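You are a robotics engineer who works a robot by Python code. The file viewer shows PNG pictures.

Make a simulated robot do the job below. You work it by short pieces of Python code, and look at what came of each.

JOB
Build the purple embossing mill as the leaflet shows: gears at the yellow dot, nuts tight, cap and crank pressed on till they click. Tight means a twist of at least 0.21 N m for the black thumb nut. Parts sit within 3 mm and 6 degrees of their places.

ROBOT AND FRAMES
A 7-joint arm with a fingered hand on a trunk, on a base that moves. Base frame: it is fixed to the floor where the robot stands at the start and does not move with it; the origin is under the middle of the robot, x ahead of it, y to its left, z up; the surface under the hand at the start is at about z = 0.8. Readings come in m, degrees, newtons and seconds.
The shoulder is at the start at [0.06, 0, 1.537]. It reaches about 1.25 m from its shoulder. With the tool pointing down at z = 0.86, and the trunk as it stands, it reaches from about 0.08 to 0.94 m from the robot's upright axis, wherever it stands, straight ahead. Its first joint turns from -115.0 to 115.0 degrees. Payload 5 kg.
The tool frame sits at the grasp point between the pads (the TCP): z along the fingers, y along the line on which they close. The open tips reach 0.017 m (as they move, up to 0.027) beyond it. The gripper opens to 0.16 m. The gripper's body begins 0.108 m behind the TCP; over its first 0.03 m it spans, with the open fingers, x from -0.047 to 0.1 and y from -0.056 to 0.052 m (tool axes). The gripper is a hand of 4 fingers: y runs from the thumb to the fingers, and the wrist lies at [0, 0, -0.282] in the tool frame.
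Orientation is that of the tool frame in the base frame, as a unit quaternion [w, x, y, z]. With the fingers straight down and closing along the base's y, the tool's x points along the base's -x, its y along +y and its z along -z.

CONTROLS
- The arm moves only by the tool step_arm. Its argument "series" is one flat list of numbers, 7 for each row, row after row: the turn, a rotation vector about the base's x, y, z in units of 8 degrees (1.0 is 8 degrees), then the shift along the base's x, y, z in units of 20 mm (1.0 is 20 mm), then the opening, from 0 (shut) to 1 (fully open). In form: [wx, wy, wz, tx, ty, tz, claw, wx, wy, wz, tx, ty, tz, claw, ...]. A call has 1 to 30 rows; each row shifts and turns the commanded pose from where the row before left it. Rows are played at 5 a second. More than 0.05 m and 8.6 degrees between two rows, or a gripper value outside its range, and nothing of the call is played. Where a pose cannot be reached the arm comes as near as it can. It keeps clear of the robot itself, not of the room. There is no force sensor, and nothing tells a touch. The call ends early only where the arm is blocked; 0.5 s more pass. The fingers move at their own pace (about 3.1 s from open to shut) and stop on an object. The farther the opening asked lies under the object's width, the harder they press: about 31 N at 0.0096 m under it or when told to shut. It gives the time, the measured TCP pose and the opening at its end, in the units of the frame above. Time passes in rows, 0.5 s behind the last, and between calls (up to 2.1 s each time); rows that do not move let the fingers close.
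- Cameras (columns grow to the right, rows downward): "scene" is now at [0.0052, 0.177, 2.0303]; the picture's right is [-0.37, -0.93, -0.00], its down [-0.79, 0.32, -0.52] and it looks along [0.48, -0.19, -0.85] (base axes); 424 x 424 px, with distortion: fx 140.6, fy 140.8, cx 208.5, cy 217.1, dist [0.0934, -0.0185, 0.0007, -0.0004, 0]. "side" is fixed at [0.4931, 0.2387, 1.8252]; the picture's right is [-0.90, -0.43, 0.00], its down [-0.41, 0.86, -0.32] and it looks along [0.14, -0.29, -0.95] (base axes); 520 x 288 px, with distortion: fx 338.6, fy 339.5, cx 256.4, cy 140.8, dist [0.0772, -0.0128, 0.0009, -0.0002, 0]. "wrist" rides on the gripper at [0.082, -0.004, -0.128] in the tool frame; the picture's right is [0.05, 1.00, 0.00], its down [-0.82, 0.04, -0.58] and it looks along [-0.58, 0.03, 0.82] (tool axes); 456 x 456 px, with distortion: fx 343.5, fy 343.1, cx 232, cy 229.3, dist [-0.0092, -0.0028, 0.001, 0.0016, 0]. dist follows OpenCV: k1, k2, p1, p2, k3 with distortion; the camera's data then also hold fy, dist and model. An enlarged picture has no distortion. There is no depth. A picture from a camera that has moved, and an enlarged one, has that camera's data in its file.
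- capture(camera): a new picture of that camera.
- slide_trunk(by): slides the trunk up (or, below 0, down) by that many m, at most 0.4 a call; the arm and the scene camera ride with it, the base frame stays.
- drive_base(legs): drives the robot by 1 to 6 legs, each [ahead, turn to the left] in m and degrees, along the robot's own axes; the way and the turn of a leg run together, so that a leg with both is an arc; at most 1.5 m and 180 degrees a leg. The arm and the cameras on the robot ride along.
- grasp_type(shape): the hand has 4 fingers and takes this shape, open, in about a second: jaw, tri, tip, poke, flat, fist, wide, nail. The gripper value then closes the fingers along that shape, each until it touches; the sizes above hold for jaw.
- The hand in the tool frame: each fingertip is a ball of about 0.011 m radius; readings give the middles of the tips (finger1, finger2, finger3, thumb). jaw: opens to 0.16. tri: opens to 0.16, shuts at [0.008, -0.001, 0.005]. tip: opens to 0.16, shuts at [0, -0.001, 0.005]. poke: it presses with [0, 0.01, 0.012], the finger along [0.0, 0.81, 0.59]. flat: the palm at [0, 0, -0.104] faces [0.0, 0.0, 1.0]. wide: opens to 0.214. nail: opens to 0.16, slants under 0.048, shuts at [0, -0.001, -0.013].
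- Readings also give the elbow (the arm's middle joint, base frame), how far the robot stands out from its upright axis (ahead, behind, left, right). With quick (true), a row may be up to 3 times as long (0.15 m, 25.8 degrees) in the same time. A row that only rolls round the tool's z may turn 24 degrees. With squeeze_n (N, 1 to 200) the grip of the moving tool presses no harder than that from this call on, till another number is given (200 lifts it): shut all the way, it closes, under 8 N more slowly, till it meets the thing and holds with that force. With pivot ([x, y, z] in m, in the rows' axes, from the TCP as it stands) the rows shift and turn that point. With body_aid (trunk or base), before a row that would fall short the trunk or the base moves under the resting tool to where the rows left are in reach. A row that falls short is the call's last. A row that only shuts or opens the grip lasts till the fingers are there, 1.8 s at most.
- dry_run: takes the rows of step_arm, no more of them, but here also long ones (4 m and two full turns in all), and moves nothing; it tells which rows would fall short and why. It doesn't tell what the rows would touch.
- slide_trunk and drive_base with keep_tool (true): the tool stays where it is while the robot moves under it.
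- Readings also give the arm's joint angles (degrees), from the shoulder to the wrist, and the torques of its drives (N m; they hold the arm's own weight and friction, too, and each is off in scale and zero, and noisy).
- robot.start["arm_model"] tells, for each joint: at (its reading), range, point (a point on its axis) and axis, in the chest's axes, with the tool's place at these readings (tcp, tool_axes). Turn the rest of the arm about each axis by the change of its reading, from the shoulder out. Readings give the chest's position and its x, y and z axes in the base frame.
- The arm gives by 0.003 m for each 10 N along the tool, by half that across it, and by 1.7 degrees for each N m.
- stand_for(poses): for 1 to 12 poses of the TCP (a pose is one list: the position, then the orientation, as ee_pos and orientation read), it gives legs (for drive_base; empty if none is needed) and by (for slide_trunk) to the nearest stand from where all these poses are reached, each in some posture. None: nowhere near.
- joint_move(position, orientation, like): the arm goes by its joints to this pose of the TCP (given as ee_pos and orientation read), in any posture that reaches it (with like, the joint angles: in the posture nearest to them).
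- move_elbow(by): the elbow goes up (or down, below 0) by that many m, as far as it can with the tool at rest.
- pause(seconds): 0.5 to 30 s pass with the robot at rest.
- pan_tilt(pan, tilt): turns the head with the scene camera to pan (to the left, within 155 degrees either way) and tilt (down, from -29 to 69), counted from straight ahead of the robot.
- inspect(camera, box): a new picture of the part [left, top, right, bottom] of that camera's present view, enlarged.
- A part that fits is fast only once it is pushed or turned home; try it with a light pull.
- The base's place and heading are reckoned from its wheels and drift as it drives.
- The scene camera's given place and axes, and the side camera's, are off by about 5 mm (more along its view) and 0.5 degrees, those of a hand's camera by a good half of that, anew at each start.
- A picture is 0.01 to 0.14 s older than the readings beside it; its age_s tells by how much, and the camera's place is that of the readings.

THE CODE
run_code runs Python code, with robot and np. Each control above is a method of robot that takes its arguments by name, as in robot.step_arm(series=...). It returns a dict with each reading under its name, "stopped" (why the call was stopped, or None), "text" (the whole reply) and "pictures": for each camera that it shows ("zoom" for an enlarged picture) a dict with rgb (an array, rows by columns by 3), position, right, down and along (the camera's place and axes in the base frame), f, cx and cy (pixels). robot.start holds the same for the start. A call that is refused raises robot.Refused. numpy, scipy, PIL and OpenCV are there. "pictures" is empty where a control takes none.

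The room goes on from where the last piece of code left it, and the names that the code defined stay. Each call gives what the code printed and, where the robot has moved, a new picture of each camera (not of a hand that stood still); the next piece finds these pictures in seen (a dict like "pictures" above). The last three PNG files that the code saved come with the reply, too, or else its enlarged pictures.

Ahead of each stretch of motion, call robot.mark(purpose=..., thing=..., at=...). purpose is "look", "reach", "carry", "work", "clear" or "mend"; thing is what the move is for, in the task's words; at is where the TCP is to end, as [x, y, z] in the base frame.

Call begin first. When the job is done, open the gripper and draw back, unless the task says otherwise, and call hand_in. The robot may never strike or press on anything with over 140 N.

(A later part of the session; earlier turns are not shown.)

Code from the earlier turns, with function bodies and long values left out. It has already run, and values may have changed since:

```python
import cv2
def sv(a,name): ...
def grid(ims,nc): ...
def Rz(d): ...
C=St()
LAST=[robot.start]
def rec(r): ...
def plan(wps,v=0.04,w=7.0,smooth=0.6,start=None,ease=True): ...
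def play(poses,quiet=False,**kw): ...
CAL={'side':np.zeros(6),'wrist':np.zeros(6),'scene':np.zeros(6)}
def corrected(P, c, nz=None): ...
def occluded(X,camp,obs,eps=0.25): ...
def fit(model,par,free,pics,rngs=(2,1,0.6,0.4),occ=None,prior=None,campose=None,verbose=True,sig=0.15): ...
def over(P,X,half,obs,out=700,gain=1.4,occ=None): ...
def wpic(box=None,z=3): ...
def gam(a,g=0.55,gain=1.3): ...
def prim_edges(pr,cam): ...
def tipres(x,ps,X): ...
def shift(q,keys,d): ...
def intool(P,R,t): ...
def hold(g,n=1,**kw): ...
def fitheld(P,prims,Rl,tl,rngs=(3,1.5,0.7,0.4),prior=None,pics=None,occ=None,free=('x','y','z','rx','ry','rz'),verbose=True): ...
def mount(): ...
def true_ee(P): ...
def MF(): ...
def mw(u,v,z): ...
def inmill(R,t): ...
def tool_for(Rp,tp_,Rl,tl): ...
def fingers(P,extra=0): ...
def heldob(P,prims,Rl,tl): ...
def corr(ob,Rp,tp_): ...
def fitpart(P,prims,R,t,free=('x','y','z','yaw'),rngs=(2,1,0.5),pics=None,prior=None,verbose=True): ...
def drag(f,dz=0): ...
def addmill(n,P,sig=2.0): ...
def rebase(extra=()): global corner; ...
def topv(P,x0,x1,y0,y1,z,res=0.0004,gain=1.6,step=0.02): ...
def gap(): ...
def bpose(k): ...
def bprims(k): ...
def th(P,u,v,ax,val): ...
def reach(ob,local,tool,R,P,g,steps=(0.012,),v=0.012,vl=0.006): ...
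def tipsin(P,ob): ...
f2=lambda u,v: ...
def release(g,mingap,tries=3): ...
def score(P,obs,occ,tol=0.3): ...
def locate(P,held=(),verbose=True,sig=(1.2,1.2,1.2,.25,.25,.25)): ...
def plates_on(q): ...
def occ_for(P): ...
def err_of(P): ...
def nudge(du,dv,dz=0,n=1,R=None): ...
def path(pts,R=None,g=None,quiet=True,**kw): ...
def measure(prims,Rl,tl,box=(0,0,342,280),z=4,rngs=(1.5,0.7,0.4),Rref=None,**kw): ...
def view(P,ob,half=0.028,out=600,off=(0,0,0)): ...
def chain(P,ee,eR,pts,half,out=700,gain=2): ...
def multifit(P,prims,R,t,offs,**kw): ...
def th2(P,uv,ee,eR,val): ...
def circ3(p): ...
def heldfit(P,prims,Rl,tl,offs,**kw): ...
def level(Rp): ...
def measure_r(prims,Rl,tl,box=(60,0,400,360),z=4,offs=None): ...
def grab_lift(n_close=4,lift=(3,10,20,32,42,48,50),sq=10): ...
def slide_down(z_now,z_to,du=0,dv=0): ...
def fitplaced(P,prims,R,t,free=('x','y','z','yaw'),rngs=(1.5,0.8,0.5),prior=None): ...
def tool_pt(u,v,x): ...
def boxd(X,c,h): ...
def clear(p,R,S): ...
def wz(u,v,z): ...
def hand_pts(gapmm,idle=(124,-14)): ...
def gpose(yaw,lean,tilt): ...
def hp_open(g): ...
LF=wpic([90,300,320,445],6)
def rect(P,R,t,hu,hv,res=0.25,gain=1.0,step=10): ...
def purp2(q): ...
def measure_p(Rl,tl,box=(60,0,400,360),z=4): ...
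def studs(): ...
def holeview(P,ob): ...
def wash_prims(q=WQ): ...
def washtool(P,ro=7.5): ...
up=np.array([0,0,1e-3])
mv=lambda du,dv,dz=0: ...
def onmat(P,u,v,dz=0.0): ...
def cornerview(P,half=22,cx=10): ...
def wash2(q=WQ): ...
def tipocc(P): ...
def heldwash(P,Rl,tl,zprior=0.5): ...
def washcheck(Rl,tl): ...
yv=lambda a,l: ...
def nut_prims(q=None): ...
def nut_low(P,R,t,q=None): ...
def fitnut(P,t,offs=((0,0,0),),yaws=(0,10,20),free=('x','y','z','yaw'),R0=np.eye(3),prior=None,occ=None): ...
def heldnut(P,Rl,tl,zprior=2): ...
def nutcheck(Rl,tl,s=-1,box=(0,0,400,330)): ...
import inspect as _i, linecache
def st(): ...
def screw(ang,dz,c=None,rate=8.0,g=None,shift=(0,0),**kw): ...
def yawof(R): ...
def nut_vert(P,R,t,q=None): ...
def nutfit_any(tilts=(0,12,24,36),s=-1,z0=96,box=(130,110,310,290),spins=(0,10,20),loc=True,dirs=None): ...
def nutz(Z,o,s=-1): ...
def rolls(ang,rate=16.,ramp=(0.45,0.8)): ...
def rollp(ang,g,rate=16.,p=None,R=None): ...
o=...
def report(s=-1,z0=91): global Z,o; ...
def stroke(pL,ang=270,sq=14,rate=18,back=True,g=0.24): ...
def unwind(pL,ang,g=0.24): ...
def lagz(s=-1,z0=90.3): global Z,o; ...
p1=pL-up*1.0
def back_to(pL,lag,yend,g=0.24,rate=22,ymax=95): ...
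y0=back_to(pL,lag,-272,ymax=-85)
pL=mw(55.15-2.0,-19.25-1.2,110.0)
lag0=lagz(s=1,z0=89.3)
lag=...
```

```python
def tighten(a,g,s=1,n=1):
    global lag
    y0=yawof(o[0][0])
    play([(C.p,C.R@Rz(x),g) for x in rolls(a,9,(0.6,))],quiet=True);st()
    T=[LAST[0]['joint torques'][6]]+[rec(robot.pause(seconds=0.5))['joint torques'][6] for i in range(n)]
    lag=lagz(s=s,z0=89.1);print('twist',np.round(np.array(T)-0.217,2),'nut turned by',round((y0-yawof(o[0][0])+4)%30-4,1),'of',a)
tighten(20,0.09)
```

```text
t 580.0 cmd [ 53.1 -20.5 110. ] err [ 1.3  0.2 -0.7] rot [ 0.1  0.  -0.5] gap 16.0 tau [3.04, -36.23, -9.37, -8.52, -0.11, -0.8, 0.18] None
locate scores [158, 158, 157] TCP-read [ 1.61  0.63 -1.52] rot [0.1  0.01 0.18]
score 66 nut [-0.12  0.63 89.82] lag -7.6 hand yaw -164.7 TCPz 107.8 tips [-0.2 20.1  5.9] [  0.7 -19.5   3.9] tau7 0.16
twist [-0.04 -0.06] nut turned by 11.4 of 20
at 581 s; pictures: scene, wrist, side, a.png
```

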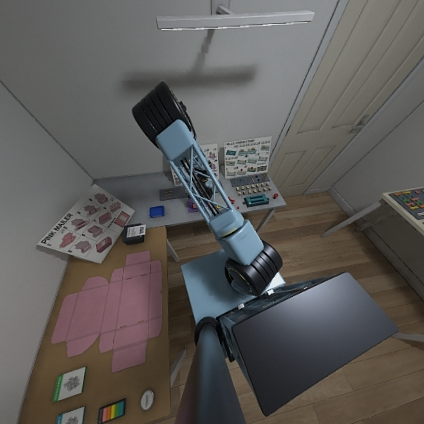

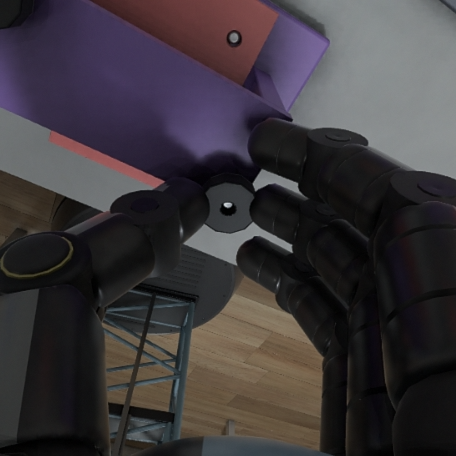

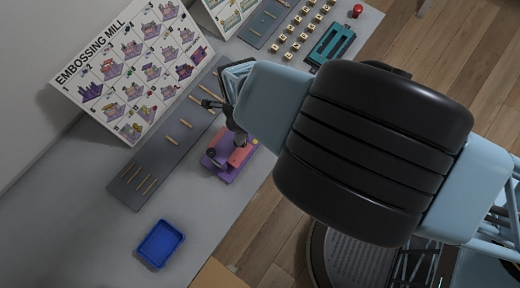

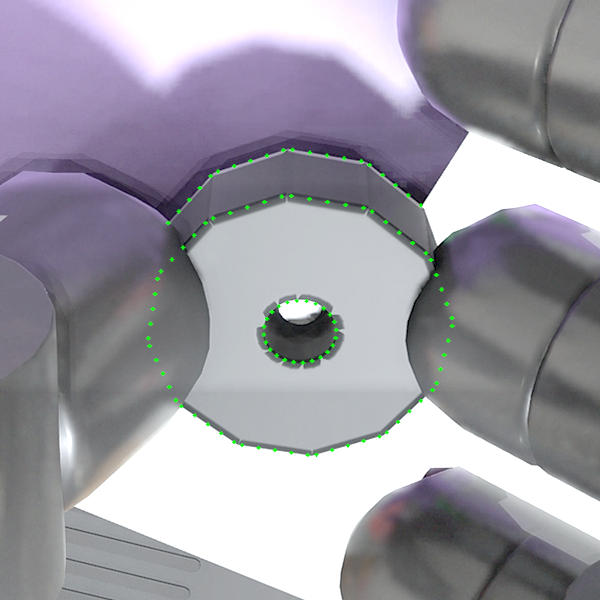

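```python
for k in range(4):
    tighten(22,0.09,n=0)
    if LAST[0]['joint torques'][6]>0.42:break
```

```text
t 582.0 cmd [ 53.1 -20.5 110. ] err [ 1.2  0.7 -0.8] rot [ 0.2 -0.  -0.4] gap 15.6 tau [1.79, -35.56, -10.17, -7.14, -0.01, -0.4, 0.13] None
locate scores [238, 237, 237] TCP-read [ 1.62  0.56 -1.78] rot [ 0.23 -0.14 -0.05]
score 71 nut [-0.14  0.67 90.02] lag -4.1 hand yaw 173.3 TCPz 107.4 tips [-0.2 20.1  5.9] [  0.7 -19.5   3.9] tau7 0.13
twist [-0.09] nut turned by 18.8 of 22
t 583.3 cmd [ 53.1 -20.5 110. ] err [ 1.7  1.6 -2. ] rot [ 0.   0.1 -0.4] gap 17.2 tau [1.64, -35.1, -9.87, -6.55, -0.34, -0.4, 0.34] None
locate scores [391, 387, 288] TCP-read [ 1.25  0.74 -0.27] rot [-0.1  -0.16  0.03]
score 69 nut [ 0.12  0.61 90.32] lag -0.7 hand yaw 151.3 TCPz 107.7 tips [ 0.1 21.7  6.2] [  0.7 -19.5   3.9] tau7 0.34
twist [0.12] nut turned by 18.4 of 22
t 584.6 cmd [ 53.1 -20.5 110. ] err [ 1.9  1.8 -1.7] rot [ 0.1 -0.  -0.6] gap 14.9 tau [1.95, -34.44, -12.16, -5.15, -0.46, -0.25, 0.16] None
locate scores [467, 465, 399] TCP-read [ 1.13  0.25 -0.24] rot [ 0.09 -0.14  0.05]
score 62 nut [ 0.07  0.21 89.62] lag 6.0 hand yaw 129.3 TCPz 108.0 tips [-0.3 19.8  6.1] [  0.3 -19.1   3.9] tau7 0.16
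twist [-0.06] nut turned by 15.7 of 22
t 586.0 cmd [ 53.1 -20.5 110. ] err [ 1.1  2.5 -1. ] rot [ 0.2  0.  -0.5] gap 15.8 tau [2.21, -35.8, -11.57, -4.55, -0.39, 0.03, 0.25] None
locate scores [417, 415, 414] TCP-read [ 0.82 -0.76 -1.63] rot [ 0.06 -0.28 -0.12]
score 71 nut [ 0.21  0.11 89.65] lag 6.9 hand yaw 107.3 TCPz 107.4 tips [-0.1 20.7  5.7] [  0.3 -19.1   3.9] tau7 0.25
twist [0.03] nut turned by 21.0 of 22
at 586 s; pictures: scene, wrist, side, a.png
```

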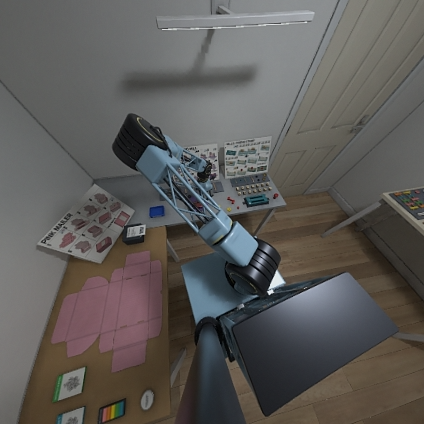

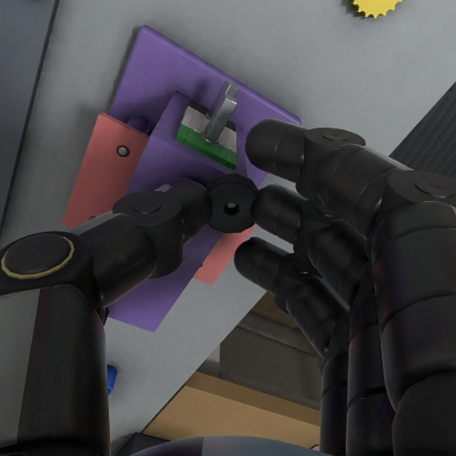

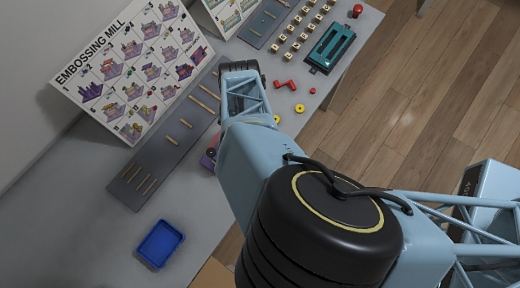

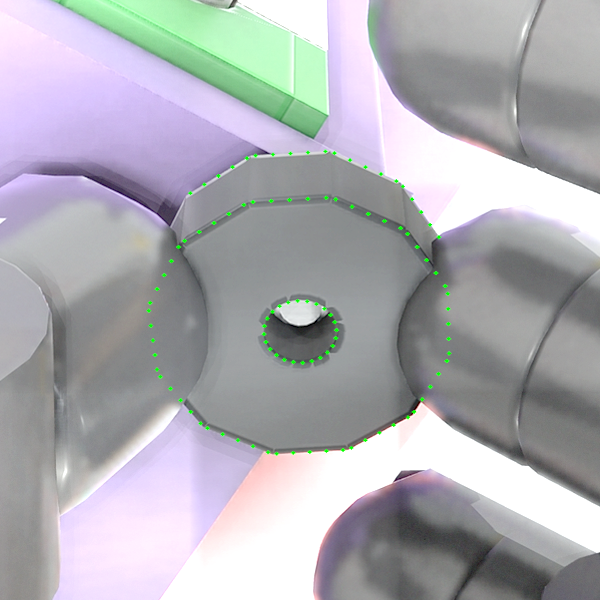

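```python
yend=yawof(C.R)-360;y0=back_to(pL,lag,yend,ymax=-120);print(y0)
pL=mw(55.15-2.6,-19.25-1.3,109.8)
play([(pL,C.R,0.02)]*2,quiet=True,squeeze_n=28);st();lag=lagz(s=1,z0=89.3)
for k in range(4):
    tighten(20,0.02,n=0)
    if LAST[0]['joint torques'][6]>0.42:break
```

```text
-125.83431653268974
t 590.7 cmd [ 52.5 -20.6 109.8] err [ 0.9  1.7 -0.3] rot [-0.3 -0.  -0.4] gap 21.9 tau [0.36, -35.72, -5.63, -7.37, -0.14, -0.17, 0.3] None
locate scores [154, 154, 154] TCP-read [ 1.24  0.15 -2.11] rot [-0.26  0.19  0.24]
score 78 nut [-0.88  0.6  89.81] lag 0.3 hand yaw -125.8 TCPz 107.4 tips [ 0.4 20.8  6.5] [  0.2 -25.1   3.5] tau7 0.3
t 592.1 cmd [ 52.5 -20.6 109.8] err [-0.5 -1.3  3.9] rot [ 0.4 -0.2 -0.4] gap 5.9 tau [3.25, -27.4, -7.84, -6.11, -0.4, -1.87, 0.3] None
locate scores [150, 149, 139] TCP-read [ 2.    1.34 -0.67] rot [-0.44  0.27  0.21]
score 22 nut [-0.  -0.  89.1] lag 0.0 hand yaw -145.8 TCPz 113.0 tips [-0.3 19.9  7. ] [  1.1 -10.   -0.4] tau7 0.3
twist [0.08] nut turned by 20.4 of 20
t 593.4 cmd [ 52.5 -20.6 109.8] err [0.7 0.7 6.3] rot [ 0.1  0.1 -0.5] gap 4.3 tau [0.78, -27.92, -3.74, -5.3, 0.29, -0.34, 0.21] None
locate scores [168, 168, 168] TCP-read [ 1.92 -0.38 -1.55] rot [-0.3   0.05  0.35]
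score 42 nut [-0.09  0.33 89.2 ] lag -12.3 hand yaw -165.8 TCPz 114.5 tips [ 0.4 17.   7.2] [ -0.4 -11.3   0.1] tau7 0.21
twist [-0.01] nut turned by 2.3 of 20
t 594.5 cmd [ 52.5 -20.6 109.8] err [1.8 0.4 7. ] rot [ 0.3 -0.  -0.1] gap 5.0 tau [0.12, -28.28, -3.98, -5.6, 0.45, -0.44, 0.3] None
locate scores [258, 258, 253] TCP-read [ 1.89 -0.37 -2.52] rot [ 0.22 -0.24  0.04]
score 50 nut [-0.14  0.41 89.27] lag -3.0 hand yaw 174.2 TCPz 114.3 tips [ 0.5 17.7  5.8] [ -0.4 -11.3   0.1] tau7 0.3
twist [0.08] nut turned by 10.6 of 20
t 595.8 cmd [ 52.5 -20.6 109.8] err [0.6 1.4 6.2] rot [-0.1 -0.2 -0.3] gap 4.6 tau [1.34, -28.21, -6.31, -4.3, 0.21, -0.54, 0.46] None
locate scores [334, 333, 240] TCP-read [ 0.86 -0.4  -1.25] rot [ 0.09 -0.38 -0.23]
score 39 nut [-0.14  0.07 89.04] lag -0.3 hand yaw 154.2 TCPz 114.7 tips [ 0.5 17.7  5.8] [  0.2 -10.9  -0.3] tau7 0.46
twist [0.24] nut turned by 17.5 of 20
at 596 s; pictures: scene, wrist, side, a.png
```

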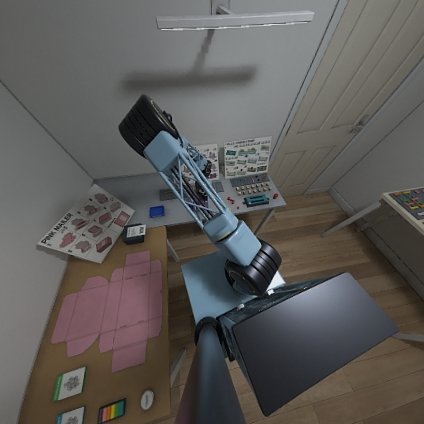

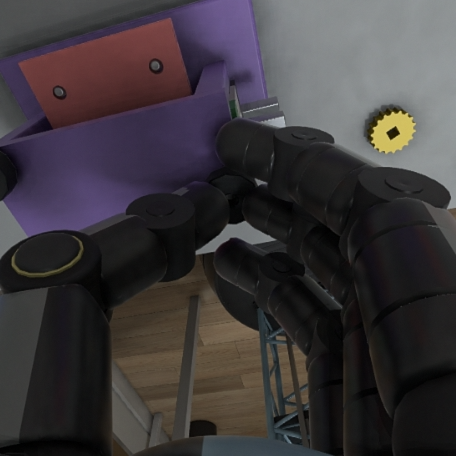

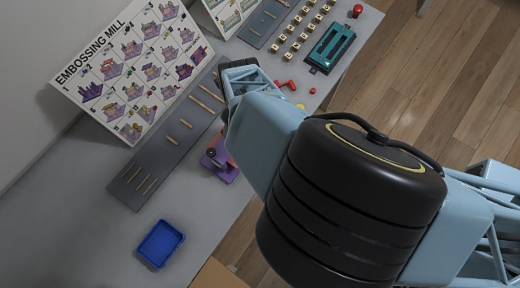

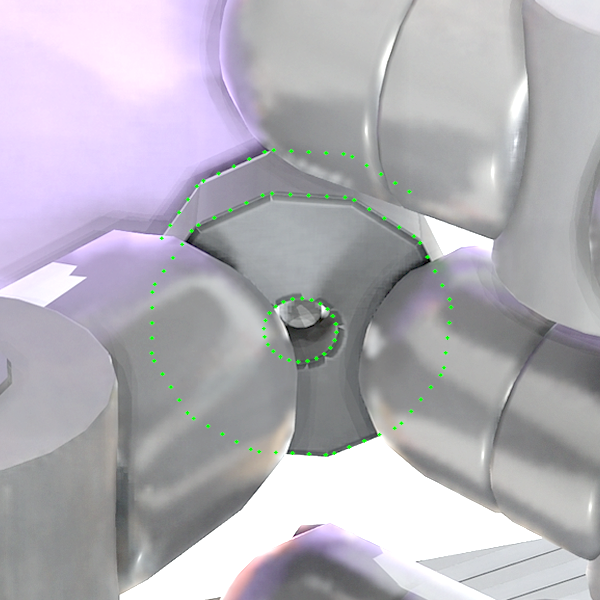

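```python
robot.mark(purpose='mend',thing='second black thumb nut (thumb slid on top, grip anew)',at=[float(x) for x in mw(53.3,-20.5,109.2)])
pH=mw(55.15-2.0,-19.25-1.3,116.5)
play([(pH-up*2,C.R,0.2),(pH,C.R,0.26)],quiet=True);st()
yend=yawof(C.R)-360
play(rollp(-(-64-yend),0.26,22),quiet=True)
rec(robot.grasp_type(shape='tip'));C.g=1
CR=mw(55.15-1.8,-19.25-1.3,109.3)
Rg=gpose(-64,0,5);pG=CR+Rg[:,1]*0.0005
ps=plan([(pG+up*6,Rg,0.24)],v=0.004,w=0.55);ps=[(p,R,0.24) for p,R,g in ps];print(len(ps))
play(ps,quiet=True);st();print(LAST[0]['fingertips'])
report(s=1,z0=89.2)
```

```text
t 596.8 cmd [ 53.1 -20.6 116.5] err [-0.3  2.9 -1.9] rot [-0.2 -0.1 -0.5] gap 39.2 tau [0.62, -36.72, -10.21, -7.01, 0.05, 0.0, 0.33] None
12
t 602.7 cmd [ 53.1 -20.2 115.3] err [ 1.4  1.3 -2. ] rot [-0.1  0.1 -0.6] gap 38.1 tau [1.69, -36.31, -0.96, -8.41, 0.07, -0.16, 0.25] None
[[0.0301, 0.1251, -0.0148], [-0.0007, 0.0291, 0.0063], [-0.0302, 0.1205, -0.0106], [0.0002, -0.033, 0.0041]]
97 t in tool [-0.1 -2.9 22.8] axis in tool [ 0.002  0.078 -0.997] tilt 0.2 rel stud [-0.4  0.  90. ]
97 t in tool [-0.1 -2.8 22.8] axis in tool [ 0.001  0.078 -0.997] tilt 0.2 rel stud [-0.4  0.  90. ]
83 t in tool [ 0.2 -2.6 22.6] axis in tool [-0.017  0.06  -0.998] tilt 1.6 rel stud [-0.8  0.  90.2]
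TCP in mill [ 54.1 -18.5 113. ] arm err [ 1.02  1.63 -2.36]
tips in part frame [array([28.6, 10.7, 19. ]), array([-29.4, -11.4,  16.3])]
[(86, np.float64(89.5)), (87, np.float64(89.5)), (87, np.float64(89.5))]
nut yaw in tool 7.8 hand yaw -64.0
at 603 s; pictures: scene, wrist, side, a.png
```

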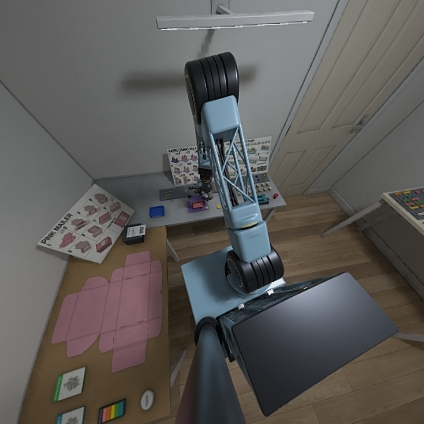

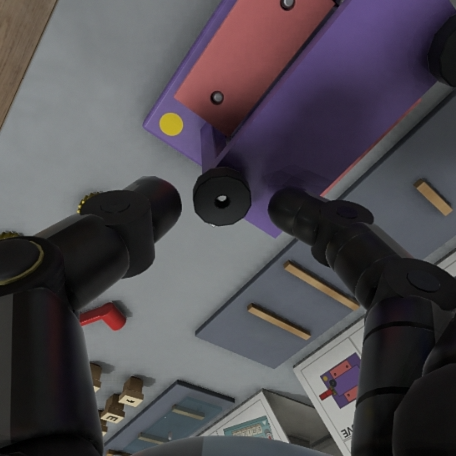

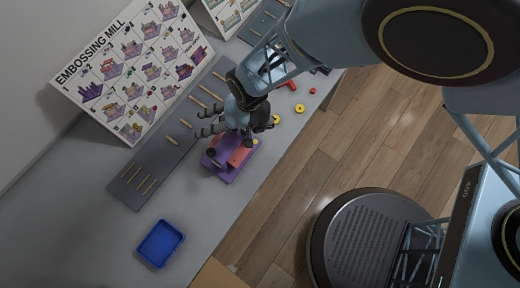

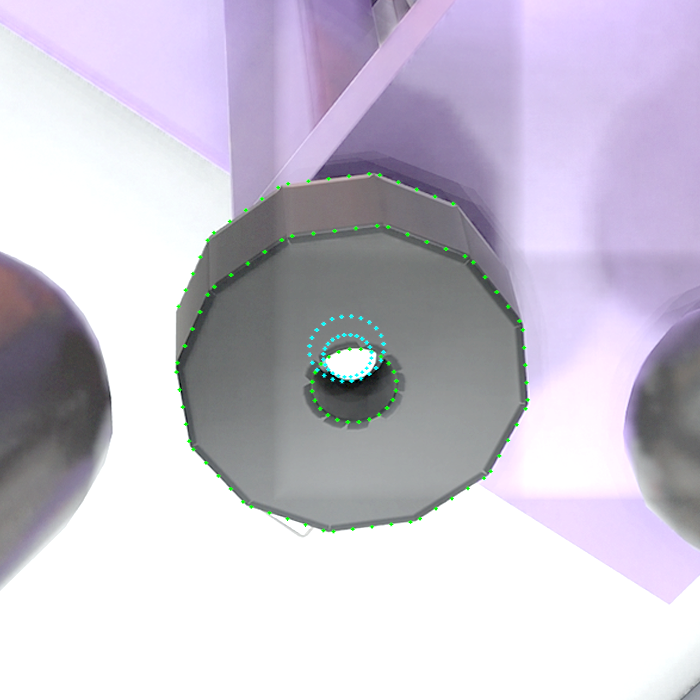

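```python
CR=mw(55.15-1.1,-19.25-1.5,108.6);pG=CR+Rg[:,1]*0.0005
play([(pG+up*3,Rg,0.22),(pG,Rg,0.2),(pG,Rg,0),(pG,Rg,0),(pG,Rg,0)],quiet=True,squeeze_n=24);st();lag=lagz(s=1,z0=89.4)
robot.mark(purpose='work',thing='second black thumb nut',at=[float(x) for x in pG])
def tighten2(a,n=0):
    global lag
    y0=yawof(o[0][0]);screw(a,0,c=CR,rate=7);st()
    T=[LAST[0]['joint torques'][6]]+[rec(robot.pause(seconds=0.5))['joint torques'][6] for i in range(n)]
    lag=lagz(s=1,z0=89.2);print('twist',np.round(np.array(T)-0.217,2),'nut turned by',round((y0-yawof(o[0][0])+4)%30-4,1),'of',a)
for k in range(3):
    tighten2(20)
    if LAST[0]['joint torques'][6]>0.42 or gap()<11:break
```

```text
t 605.2 cmd [ 53.8 -20.3 108.6] err [ 1.9  0.2 -3. ] rot [-0.1  0.1 -0.6] gap 19.8 tau [0.13, -38.41, -1.18, -9.21, -0.01, -0.28, 0.21] None
locate scores [231, 230, 227] TCP-read [ 1.09  0.74 -0.05] rot [0.07 0.43 0.17]
score 79 nut [-0.49  0.07 89.98] lag 8.1 hand yaw -64.0 TCPz 105.6 tips [-0.5 20.3  5. ] [  0.7 -23.5   3.1] tau7 0.21
t 606.2 cmd [ 53.9 -20.3 108.6] err [ 1.9  0.2 -2.8] rot [-0.3 -0.  -0.1] gap 19.8 tau [0.96, -38.54, -3.47, -10.01, 0.41, -0.57, 0.41] None
locate scores [178, 178, 178] TCP-read [ 1.42  0.88 -0.45] rot [0.02 0.42 0.16]
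score 76 nut [-0.61  0.34 89.73] lag 14.3 hand yaw -84.0 TCPz 105.4 tips [ 0.4 20.3  5.8] [  0.7 -23.5   3.1] tau7 0.41
twist [0.19] nut turned by 13.2 of 20
t 607.2 cmd [ 54.1 -20.3 108.6] err [ 2.4  0.9 -1.8] rot [-0.1  0.2  0.2] gap 19.8 tau [0.71, -37.98, -4.27, -9.25, 0.62, -0.49, 0.6] None
locate scores [170, 170, 169] TCP-read [ 1.03  1.3  -1.49] rot [0.03 0.37 0.11]
score 72 nut [-0.71  0.5  89.51] lag -12.9 hand yaw -104.0 TCPz 105.4 tips [ 0.4 20.3  5.8] [  0.7 -23.5   3.1] tau7 0.6
twist [0.38] nut turned by 17.0 of 20
at 607 s; pictures: scene, wrist, side, a.png
```

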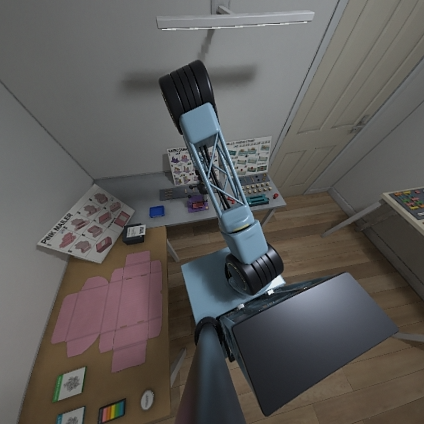

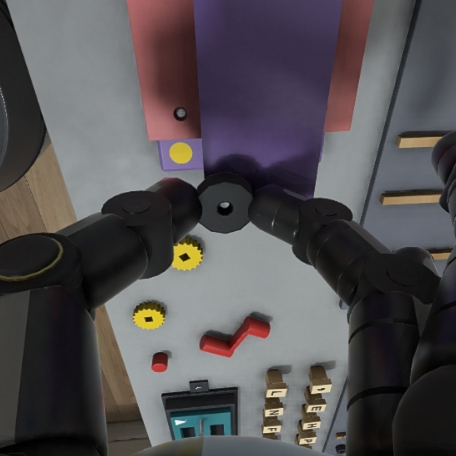

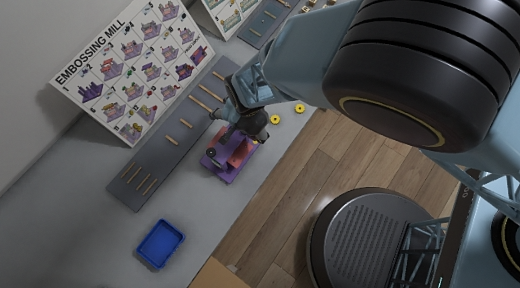

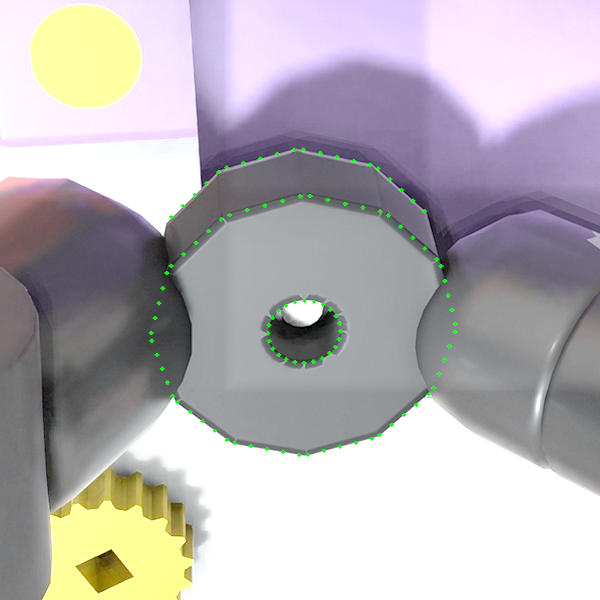

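```python
tighten2(8,n=2)
W160=wpic([100,210,300,400],4)
sv(gam(W160.rgb,0.8),'b.png')
```

```text
t 608.0 cmd [ 54.2 -20.3 108.6] err [ 2.3  0.8 -2. ] rot [-0.2  0.1  0.3] gap 19.8 tau [1.22, -36.87, -4.37, -9.21, 0.66, -0.46, 0.58] None
locate scores [184, 183, 183] TCP-read [ 0.95  1.39 -1.43] rot [-0.06  0.28  0.27]
score 70 nut [-0.81  0.44 89.62] lag -10.5 hand yaw -112.0 TCPz 105.3 tips [ 0.4 20.3  5.8] [  0.7 -23.5   3.1] tau7 0.6
twist [0.36 0.4  0.38] nut turned by 5.3 of 8
at 609 s; pictures: scene, wrist, side, a.png, b.png
```

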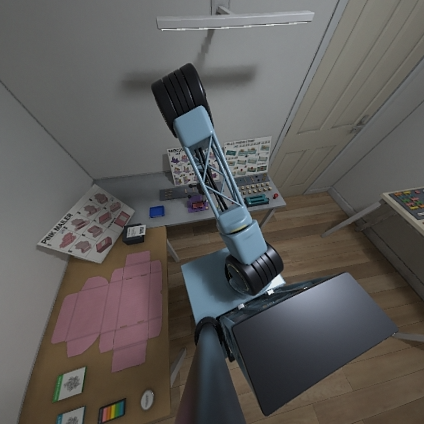

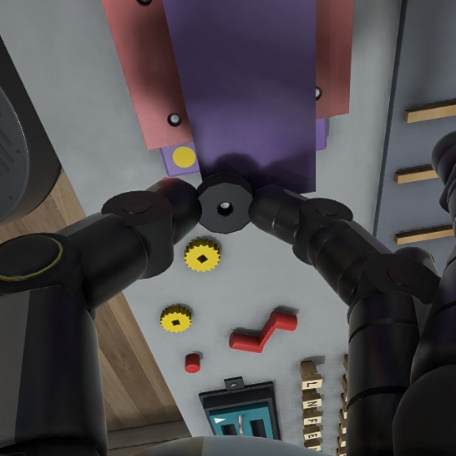

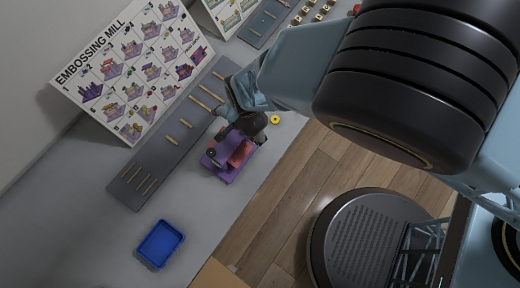

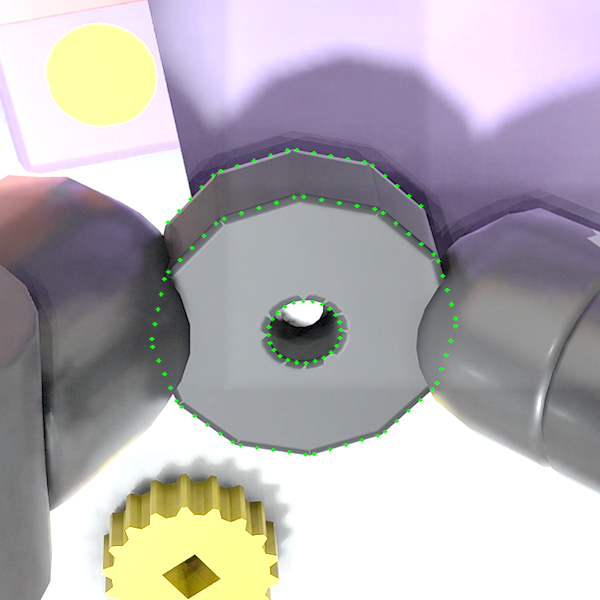

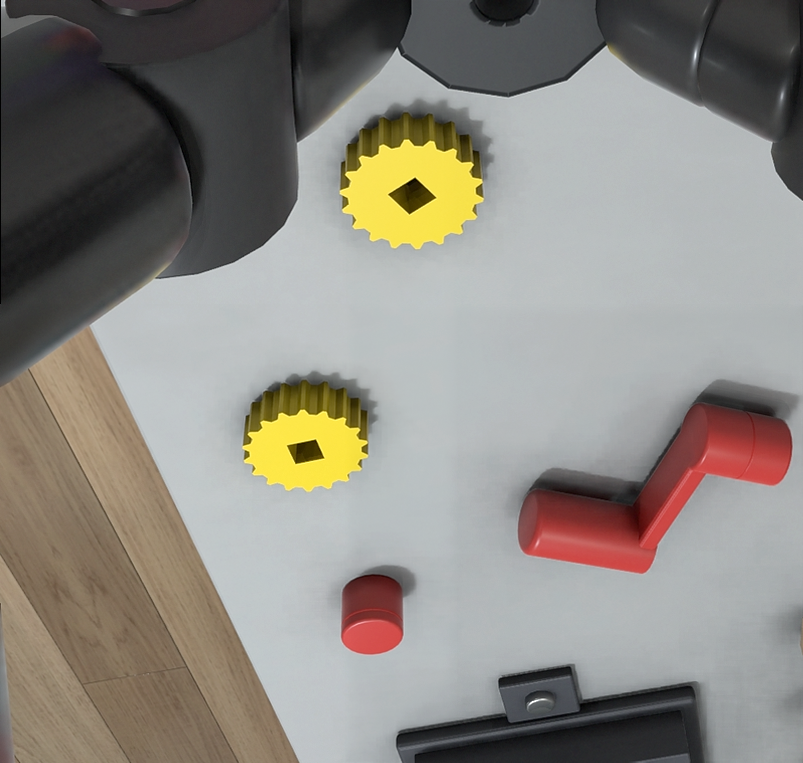

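```python
WG1=wpic([175,230,230,285],6);WG2=wpic([150,293,205,348],6);WC=wpic([170,340,215,385],6);WK=wpic([220,295,310,365],6)
for P in (WG1,WG2,WC,WK):print(P.rgb.shape)
sv(grid([cv2.resize(P.rgb,(600,600),interpolation=cv2.INTER_CUBIC) for P in (WG1,WG2,WC)]+[cv2.resize(WK.rgb,(600,467),interpolation=cv2.INTER_CUBIC)[np.clip(np.arange(600),0,466)]],2),'a.png')
```

```text
(457, 457, 3)
(458, 458, 3)
(458, 458, 3)
(457, 541, 3)
at 609 s; pictures: a.png
```

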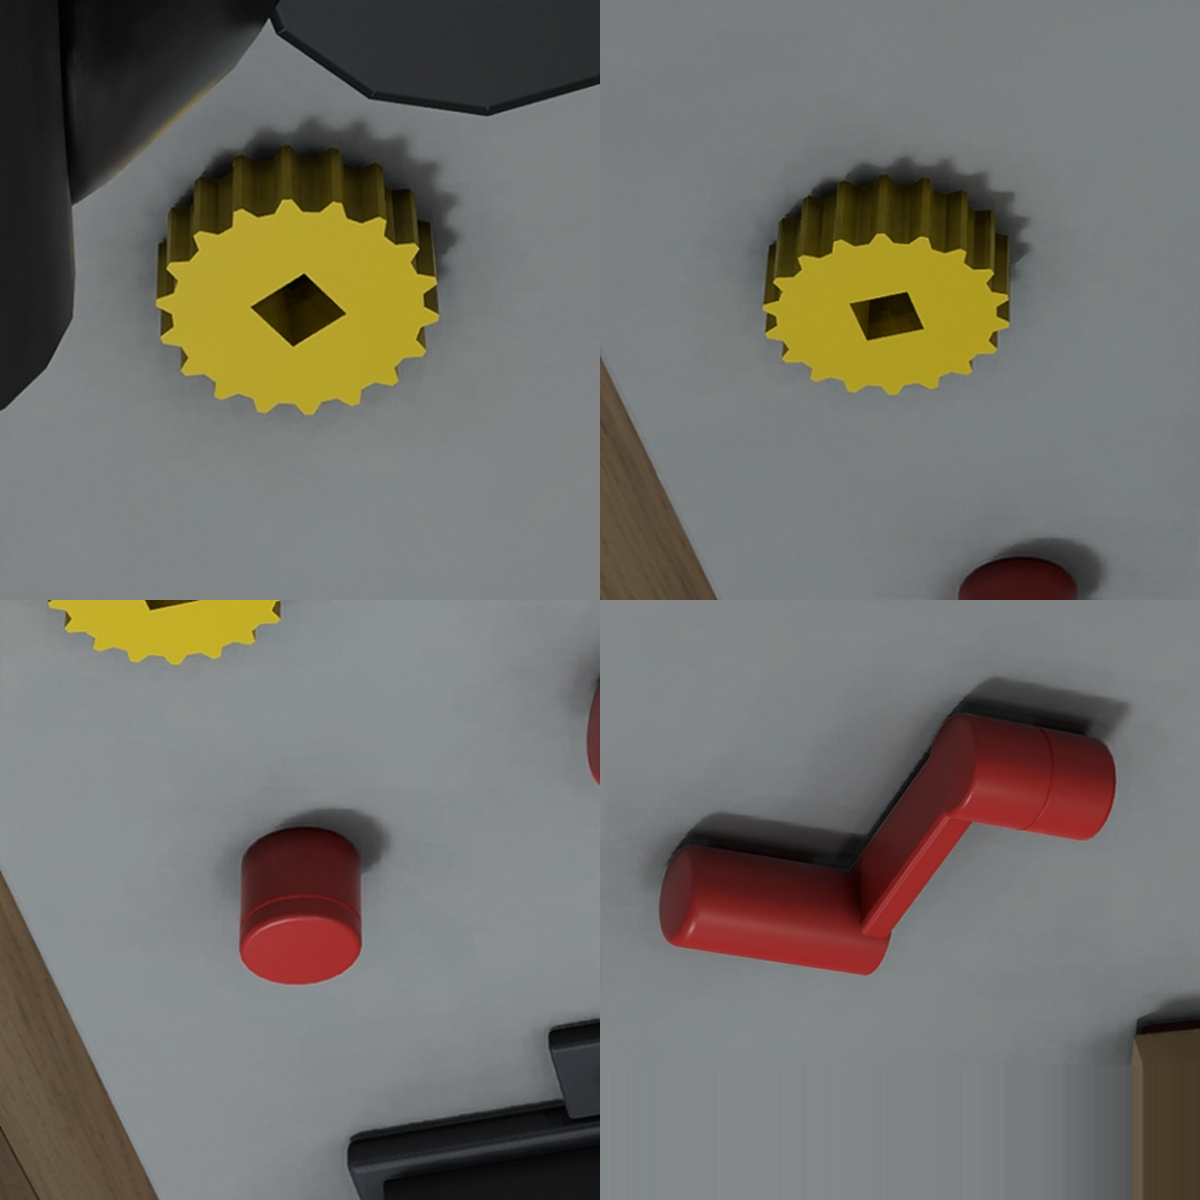

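```python
from scipy import ndimage as ndi
def gear_measure(P,guess,zt,show=None):
    t=np.r_[guess[:2],zt];res=0.06;im=rect(P,np.eye(3),t,24,24,res,1.0,0).astype(float)
    Y=(im[...,0]+im[...,1])/2-im[...,2];th=0.72*np.percentile(Y,90)
    m=Y>th;lab,n=ndi.label(m);k=np.argmax(ndi.sum(m,lab,range(1,n+1)))+1;m=lab==k;f=ndi.binary_fill_holes(m);h=f&~m
    lab,n=ndi.label(h);h=lab==(np.argmax(ndi.sum(h,lab,range(1,n+1)))+1)
    cy,cx=ndi.center_of_mass(f);A=np.radians(np.arange(720)/2);rr=np.arange(10,20,0.02)
    prof=np.array([rr[ndi.map_coordinates(f.astype(float),[cy-rr*np.sin(a)/res,cx+rr*np.cos(a)/res],order=1)>0.5].max() for a in A])
    F=np.fft.rfft(prof-prof.mean());N=np.argmax(np.abs(F[8:40]))+8;ph=np.degrees(-np.angle(F[N]))/N
    ys,xs=np.nonzero(h);(c0,wh,ang)=cv2.minAreaRect(np.c_[xs,ys].astype(np.float32))
    z=((xs-xs.mean())+1j*(ys.mean()-ys));a4=(np.degrees(np.angle((z**4).sum()))/4-45)%90
    c=t+np.array([cx*res-24,24-cy*res,0])/1000
    print('centre',np.round(c,4),'N',N,'Rout',round(np.percentile(prof,97),2),'Rroot',round(np.percentile(prof,10),2),'tooth at',round(ph%(360/N),1),'hole side',round(np.sqrt(h.sum())*res,2),np.round(np.array(wh)*res,2),'flat normal at',round(a4,1),'tooth-flat',round((ph-a4)%(360/N),1),'ellip',round(abs(F[2])/360,2))
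    return dict(c=c,N=N,ph=ph,a4=a4,im=im.astype(np.uint8),prof=prof)
g1=gear_measure(WG1,np.array([0.6216,-0.159]),0.8095);g2=gear_measure(WG2,np.array([0.565,-0.229]),0.8095)
sv(np.hstack([g1['im'],g2['im']])[::1,::1],'a.png')
sv(LF.rgb,'b.png');print(LF.rgb.shape)
```

```text
centre [ 0.6213 -0.1613  0.8095] N 18 Rout 16.04 Rroot 14.2 tooth at 13.0 hole side 7.83 [7.88 7.87] flat normal at 16.9 tooth-flat 16.2 ellip 0.02
centre [ 0.5645 -0.2311  0.8095] N 18 Rout 16.02 Rroot 14.2 tooth at 8.8 hole side 7.84 [7.9  7.93] flat normal at 82.7 tooth-flat 6.2 ellip 0.04
(878, 1388, 3)
at 609 s; pictures: a.png, b.png
```

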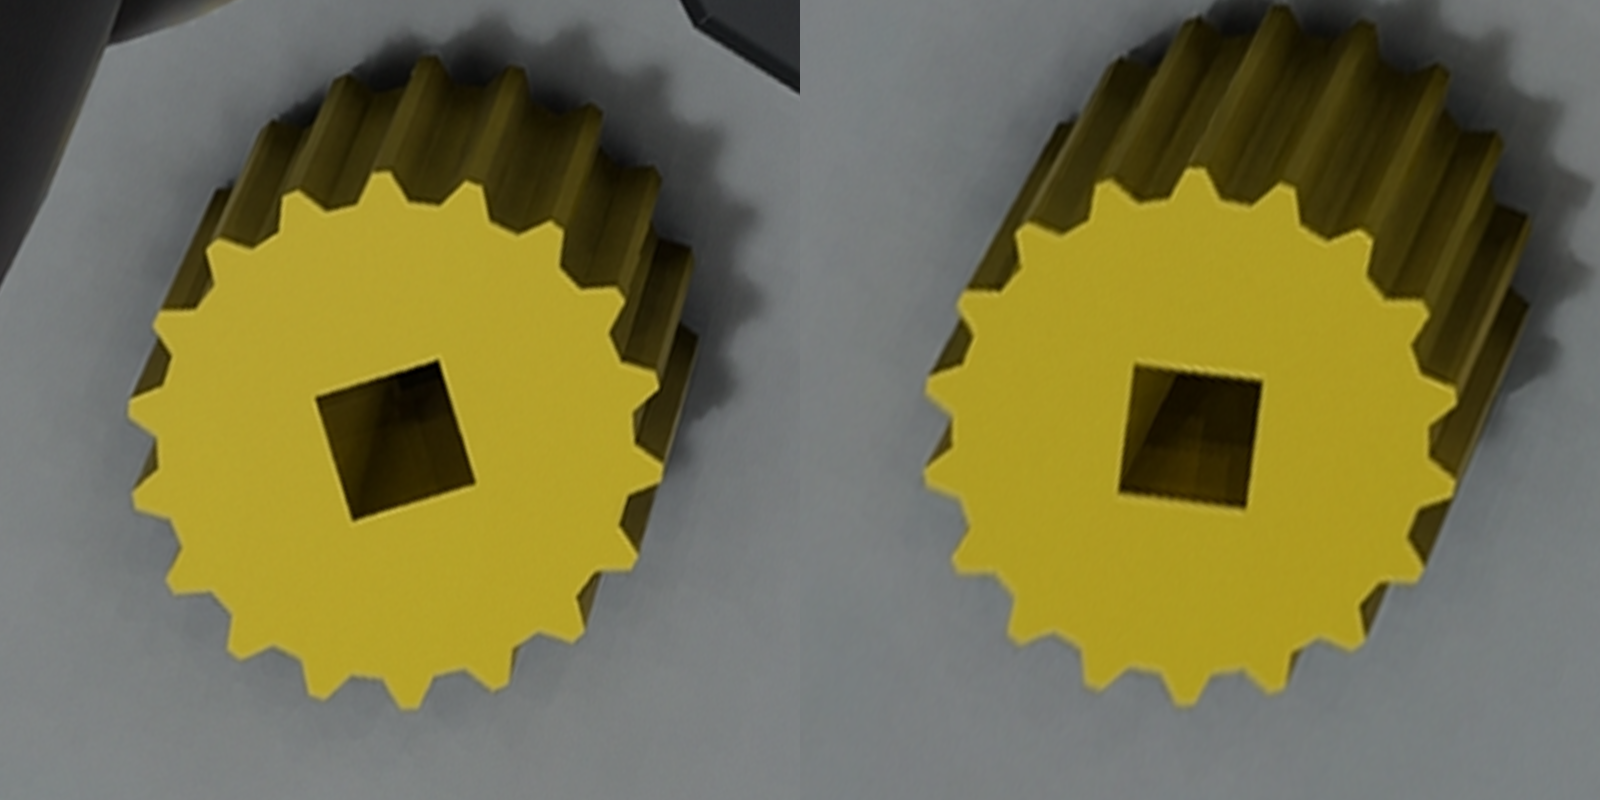

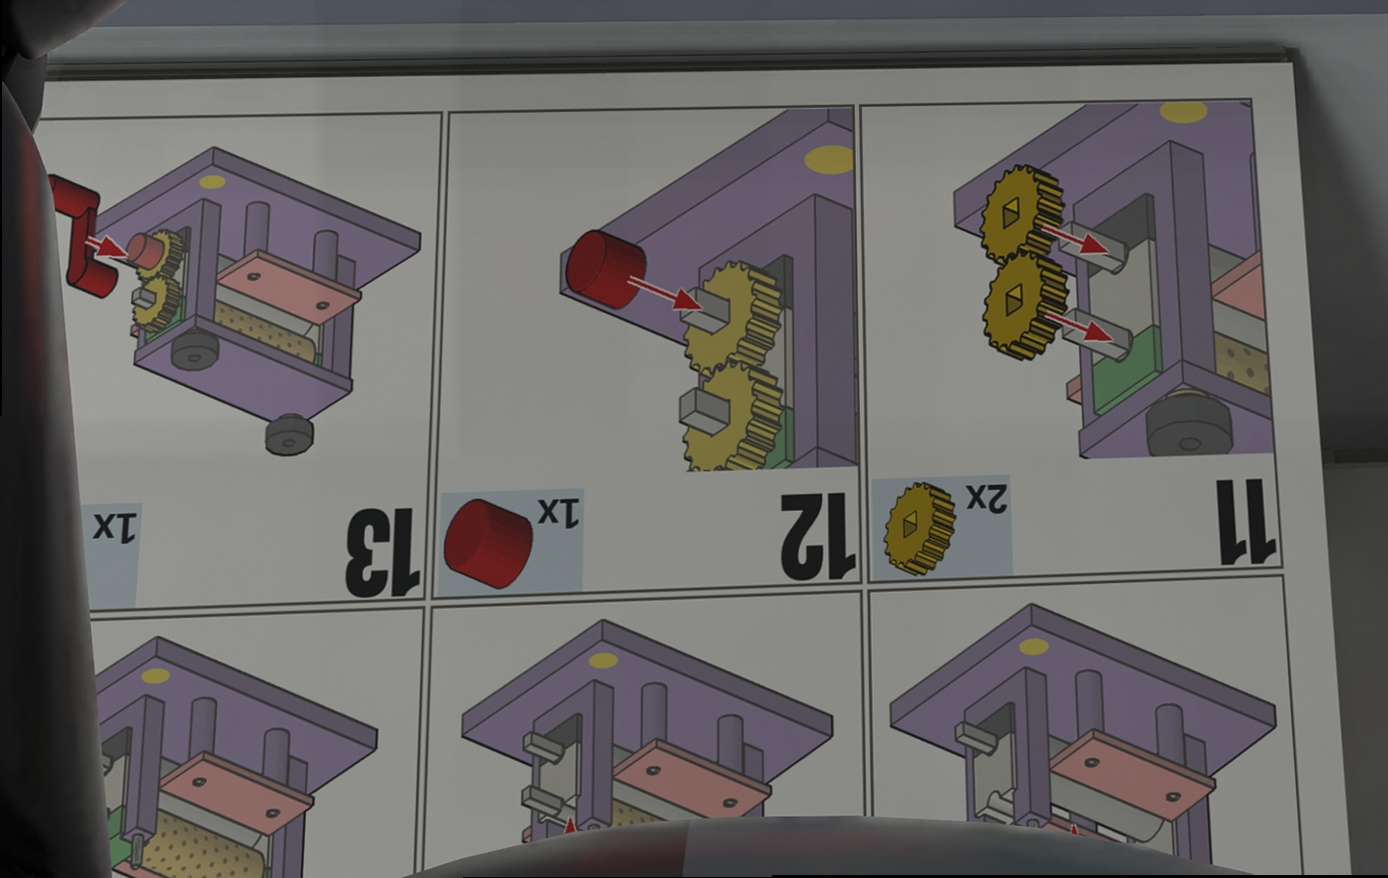

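```python
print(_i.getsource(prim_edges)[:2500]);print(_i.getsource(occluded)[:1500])
GQ=dict(Ro=16.1,Rr=14.2,at=1.6,ab=5.2,th=9.5,hs=3.93,ph=6.2)
def gear_out(q):
    V=[]
    for k in range(18):
        a=q['ph']+20*k
        V+=[(q['Rr'],a-q['ab']),(q['Ro'],a-q['at']),(q['Ro'],a+q['at']),(q['Rr'],a+q['ab'])]
    return np.array([(r*np.cos(np.radians(a)),r*np.sin(np.radians(a))) for r,a in V])
def gear_prims(q=None,cam=None,hole=True):
    """frame: z up through the top (outer) face, origin mid bottom face, x = type-A flat normal"""
    q=q or GQ;V=gear_out(q);h=q['th'];s=q['hs'];pr=[]
    for i in range(72):
        if i%4!=1: pr.append(('seg',(*V[i],h),(*V[(i+1)%72],h),2))
    if hole:
        S=[(s,s),(-s,s),(-s,-s),(s,-s)];pr+=[('seg',(*S[i],h),(*S[(i+1)%4],h),6) for i in range(4)]
    if cam is not None:
        for k in range(18):
            a=np.radians(q['ph']+20*k);n=np.array([np.cos(a),np.sin(a)]);d=cam[:2]-n*q['Ro']
            if d@n/np.linalg.norm(d)>0.75:
                for i in (4*k,4*k+2,4*k+3): pr.append(('seg',(*V[i],0),(*V[(i+1)%72],0),2))
    return pr
camin=lambda P,R,t:R.T@(P.p-t)*1000
Pm=wpic([0,0,400,330],4);locate(Pm,[(np.eye(3),mw(55.15,-19.25,89),[('sbox',(0,0,9),(16,16,6))])])
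GE={}
for nm,P,g,ya in(('g1',WG1,g1,106.9),('g2',WG2,g2,82.7)):
    P.p,P.R=corrected(P,CAL['wrist'])
    q=dict(GQ);q.update(x=g['c'][0]*1000,y=g['c'][1]*1000,z=g['c'][2]*1000-9.5,yaw=ya)
    cam=camin(P,Rz(ya),g['c']-up*9.5)
    m=lambda q:[(Rz(q['yaw']),np.array([q['x'],q['y'],q['z']-(q['th']-9.5)])/1000,gear_prims(q,cam))]
    q=fit(m,q,['x','y','yaw','Ro','Rr','at','ab','th','hs','ph'],[P],rngs=(0.9,0.6,0.4,0.3))
    GE[nm]=(q,m(q))
sv(grid([over(WG1,g1['c'],0.024,GE['g1'][1],700,1.2),over(WG2,g2['c'],0.024,GE['g2'][1],700,1.2)],2),'a.png')
```

```text
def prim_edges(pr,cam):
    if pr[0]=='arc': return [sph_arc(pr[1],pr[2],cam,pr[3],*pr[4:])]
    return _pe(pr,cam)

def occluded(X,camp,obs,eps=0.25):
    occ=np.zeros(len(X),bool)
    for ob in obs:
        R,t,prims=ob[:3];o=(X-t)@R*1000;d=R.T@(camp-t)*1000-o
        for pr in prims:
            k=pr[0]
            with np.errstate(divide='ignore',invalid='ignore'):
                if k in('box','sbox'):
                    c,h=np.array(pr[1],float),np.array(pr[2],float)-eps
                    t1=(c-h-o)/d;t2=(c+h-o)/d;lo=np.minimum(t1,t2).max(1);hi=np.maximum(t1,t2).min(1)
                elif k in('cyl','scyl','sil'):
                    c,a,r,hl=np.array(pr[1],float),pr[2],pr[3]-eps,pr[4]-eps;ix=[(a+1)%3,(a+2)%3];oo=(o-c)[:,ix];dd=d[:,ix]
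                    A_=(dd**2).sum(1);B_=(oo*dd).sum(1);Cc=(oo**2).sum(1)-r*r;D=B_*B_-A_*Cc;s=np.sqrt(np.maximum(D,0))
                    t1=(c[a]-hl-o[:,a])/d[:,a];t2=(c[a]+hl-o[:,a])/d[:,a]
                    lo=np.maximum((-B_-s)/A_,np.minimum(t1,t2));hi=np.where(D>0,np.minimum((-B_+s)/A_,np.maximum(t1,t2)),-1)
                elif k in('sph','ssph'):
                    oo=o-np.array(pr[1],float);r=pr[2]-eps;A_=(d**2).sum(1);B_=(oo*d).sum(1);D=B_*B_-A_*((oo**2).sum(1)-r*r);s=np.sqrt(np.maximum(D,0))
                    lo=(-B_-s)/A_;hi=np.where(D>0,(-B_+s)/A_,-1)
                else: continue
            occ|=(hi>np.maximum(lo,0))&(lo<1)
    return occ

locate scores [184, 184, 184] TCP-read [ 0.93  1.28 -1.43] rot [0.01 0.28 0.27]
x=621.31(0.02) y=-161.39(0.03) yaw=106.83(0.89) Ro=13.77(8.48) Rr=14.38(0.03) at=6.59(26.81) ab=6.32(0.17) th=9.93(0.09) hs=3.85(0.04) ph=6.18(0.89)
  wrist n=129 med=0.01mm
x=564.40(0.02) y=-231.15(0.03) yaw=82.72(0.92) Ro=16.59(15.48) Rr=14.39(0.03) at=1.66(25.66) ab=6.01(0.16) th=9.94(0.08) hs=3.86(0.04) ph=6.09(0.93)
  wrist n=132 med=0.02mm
at 609 s; pictures: a.png
```

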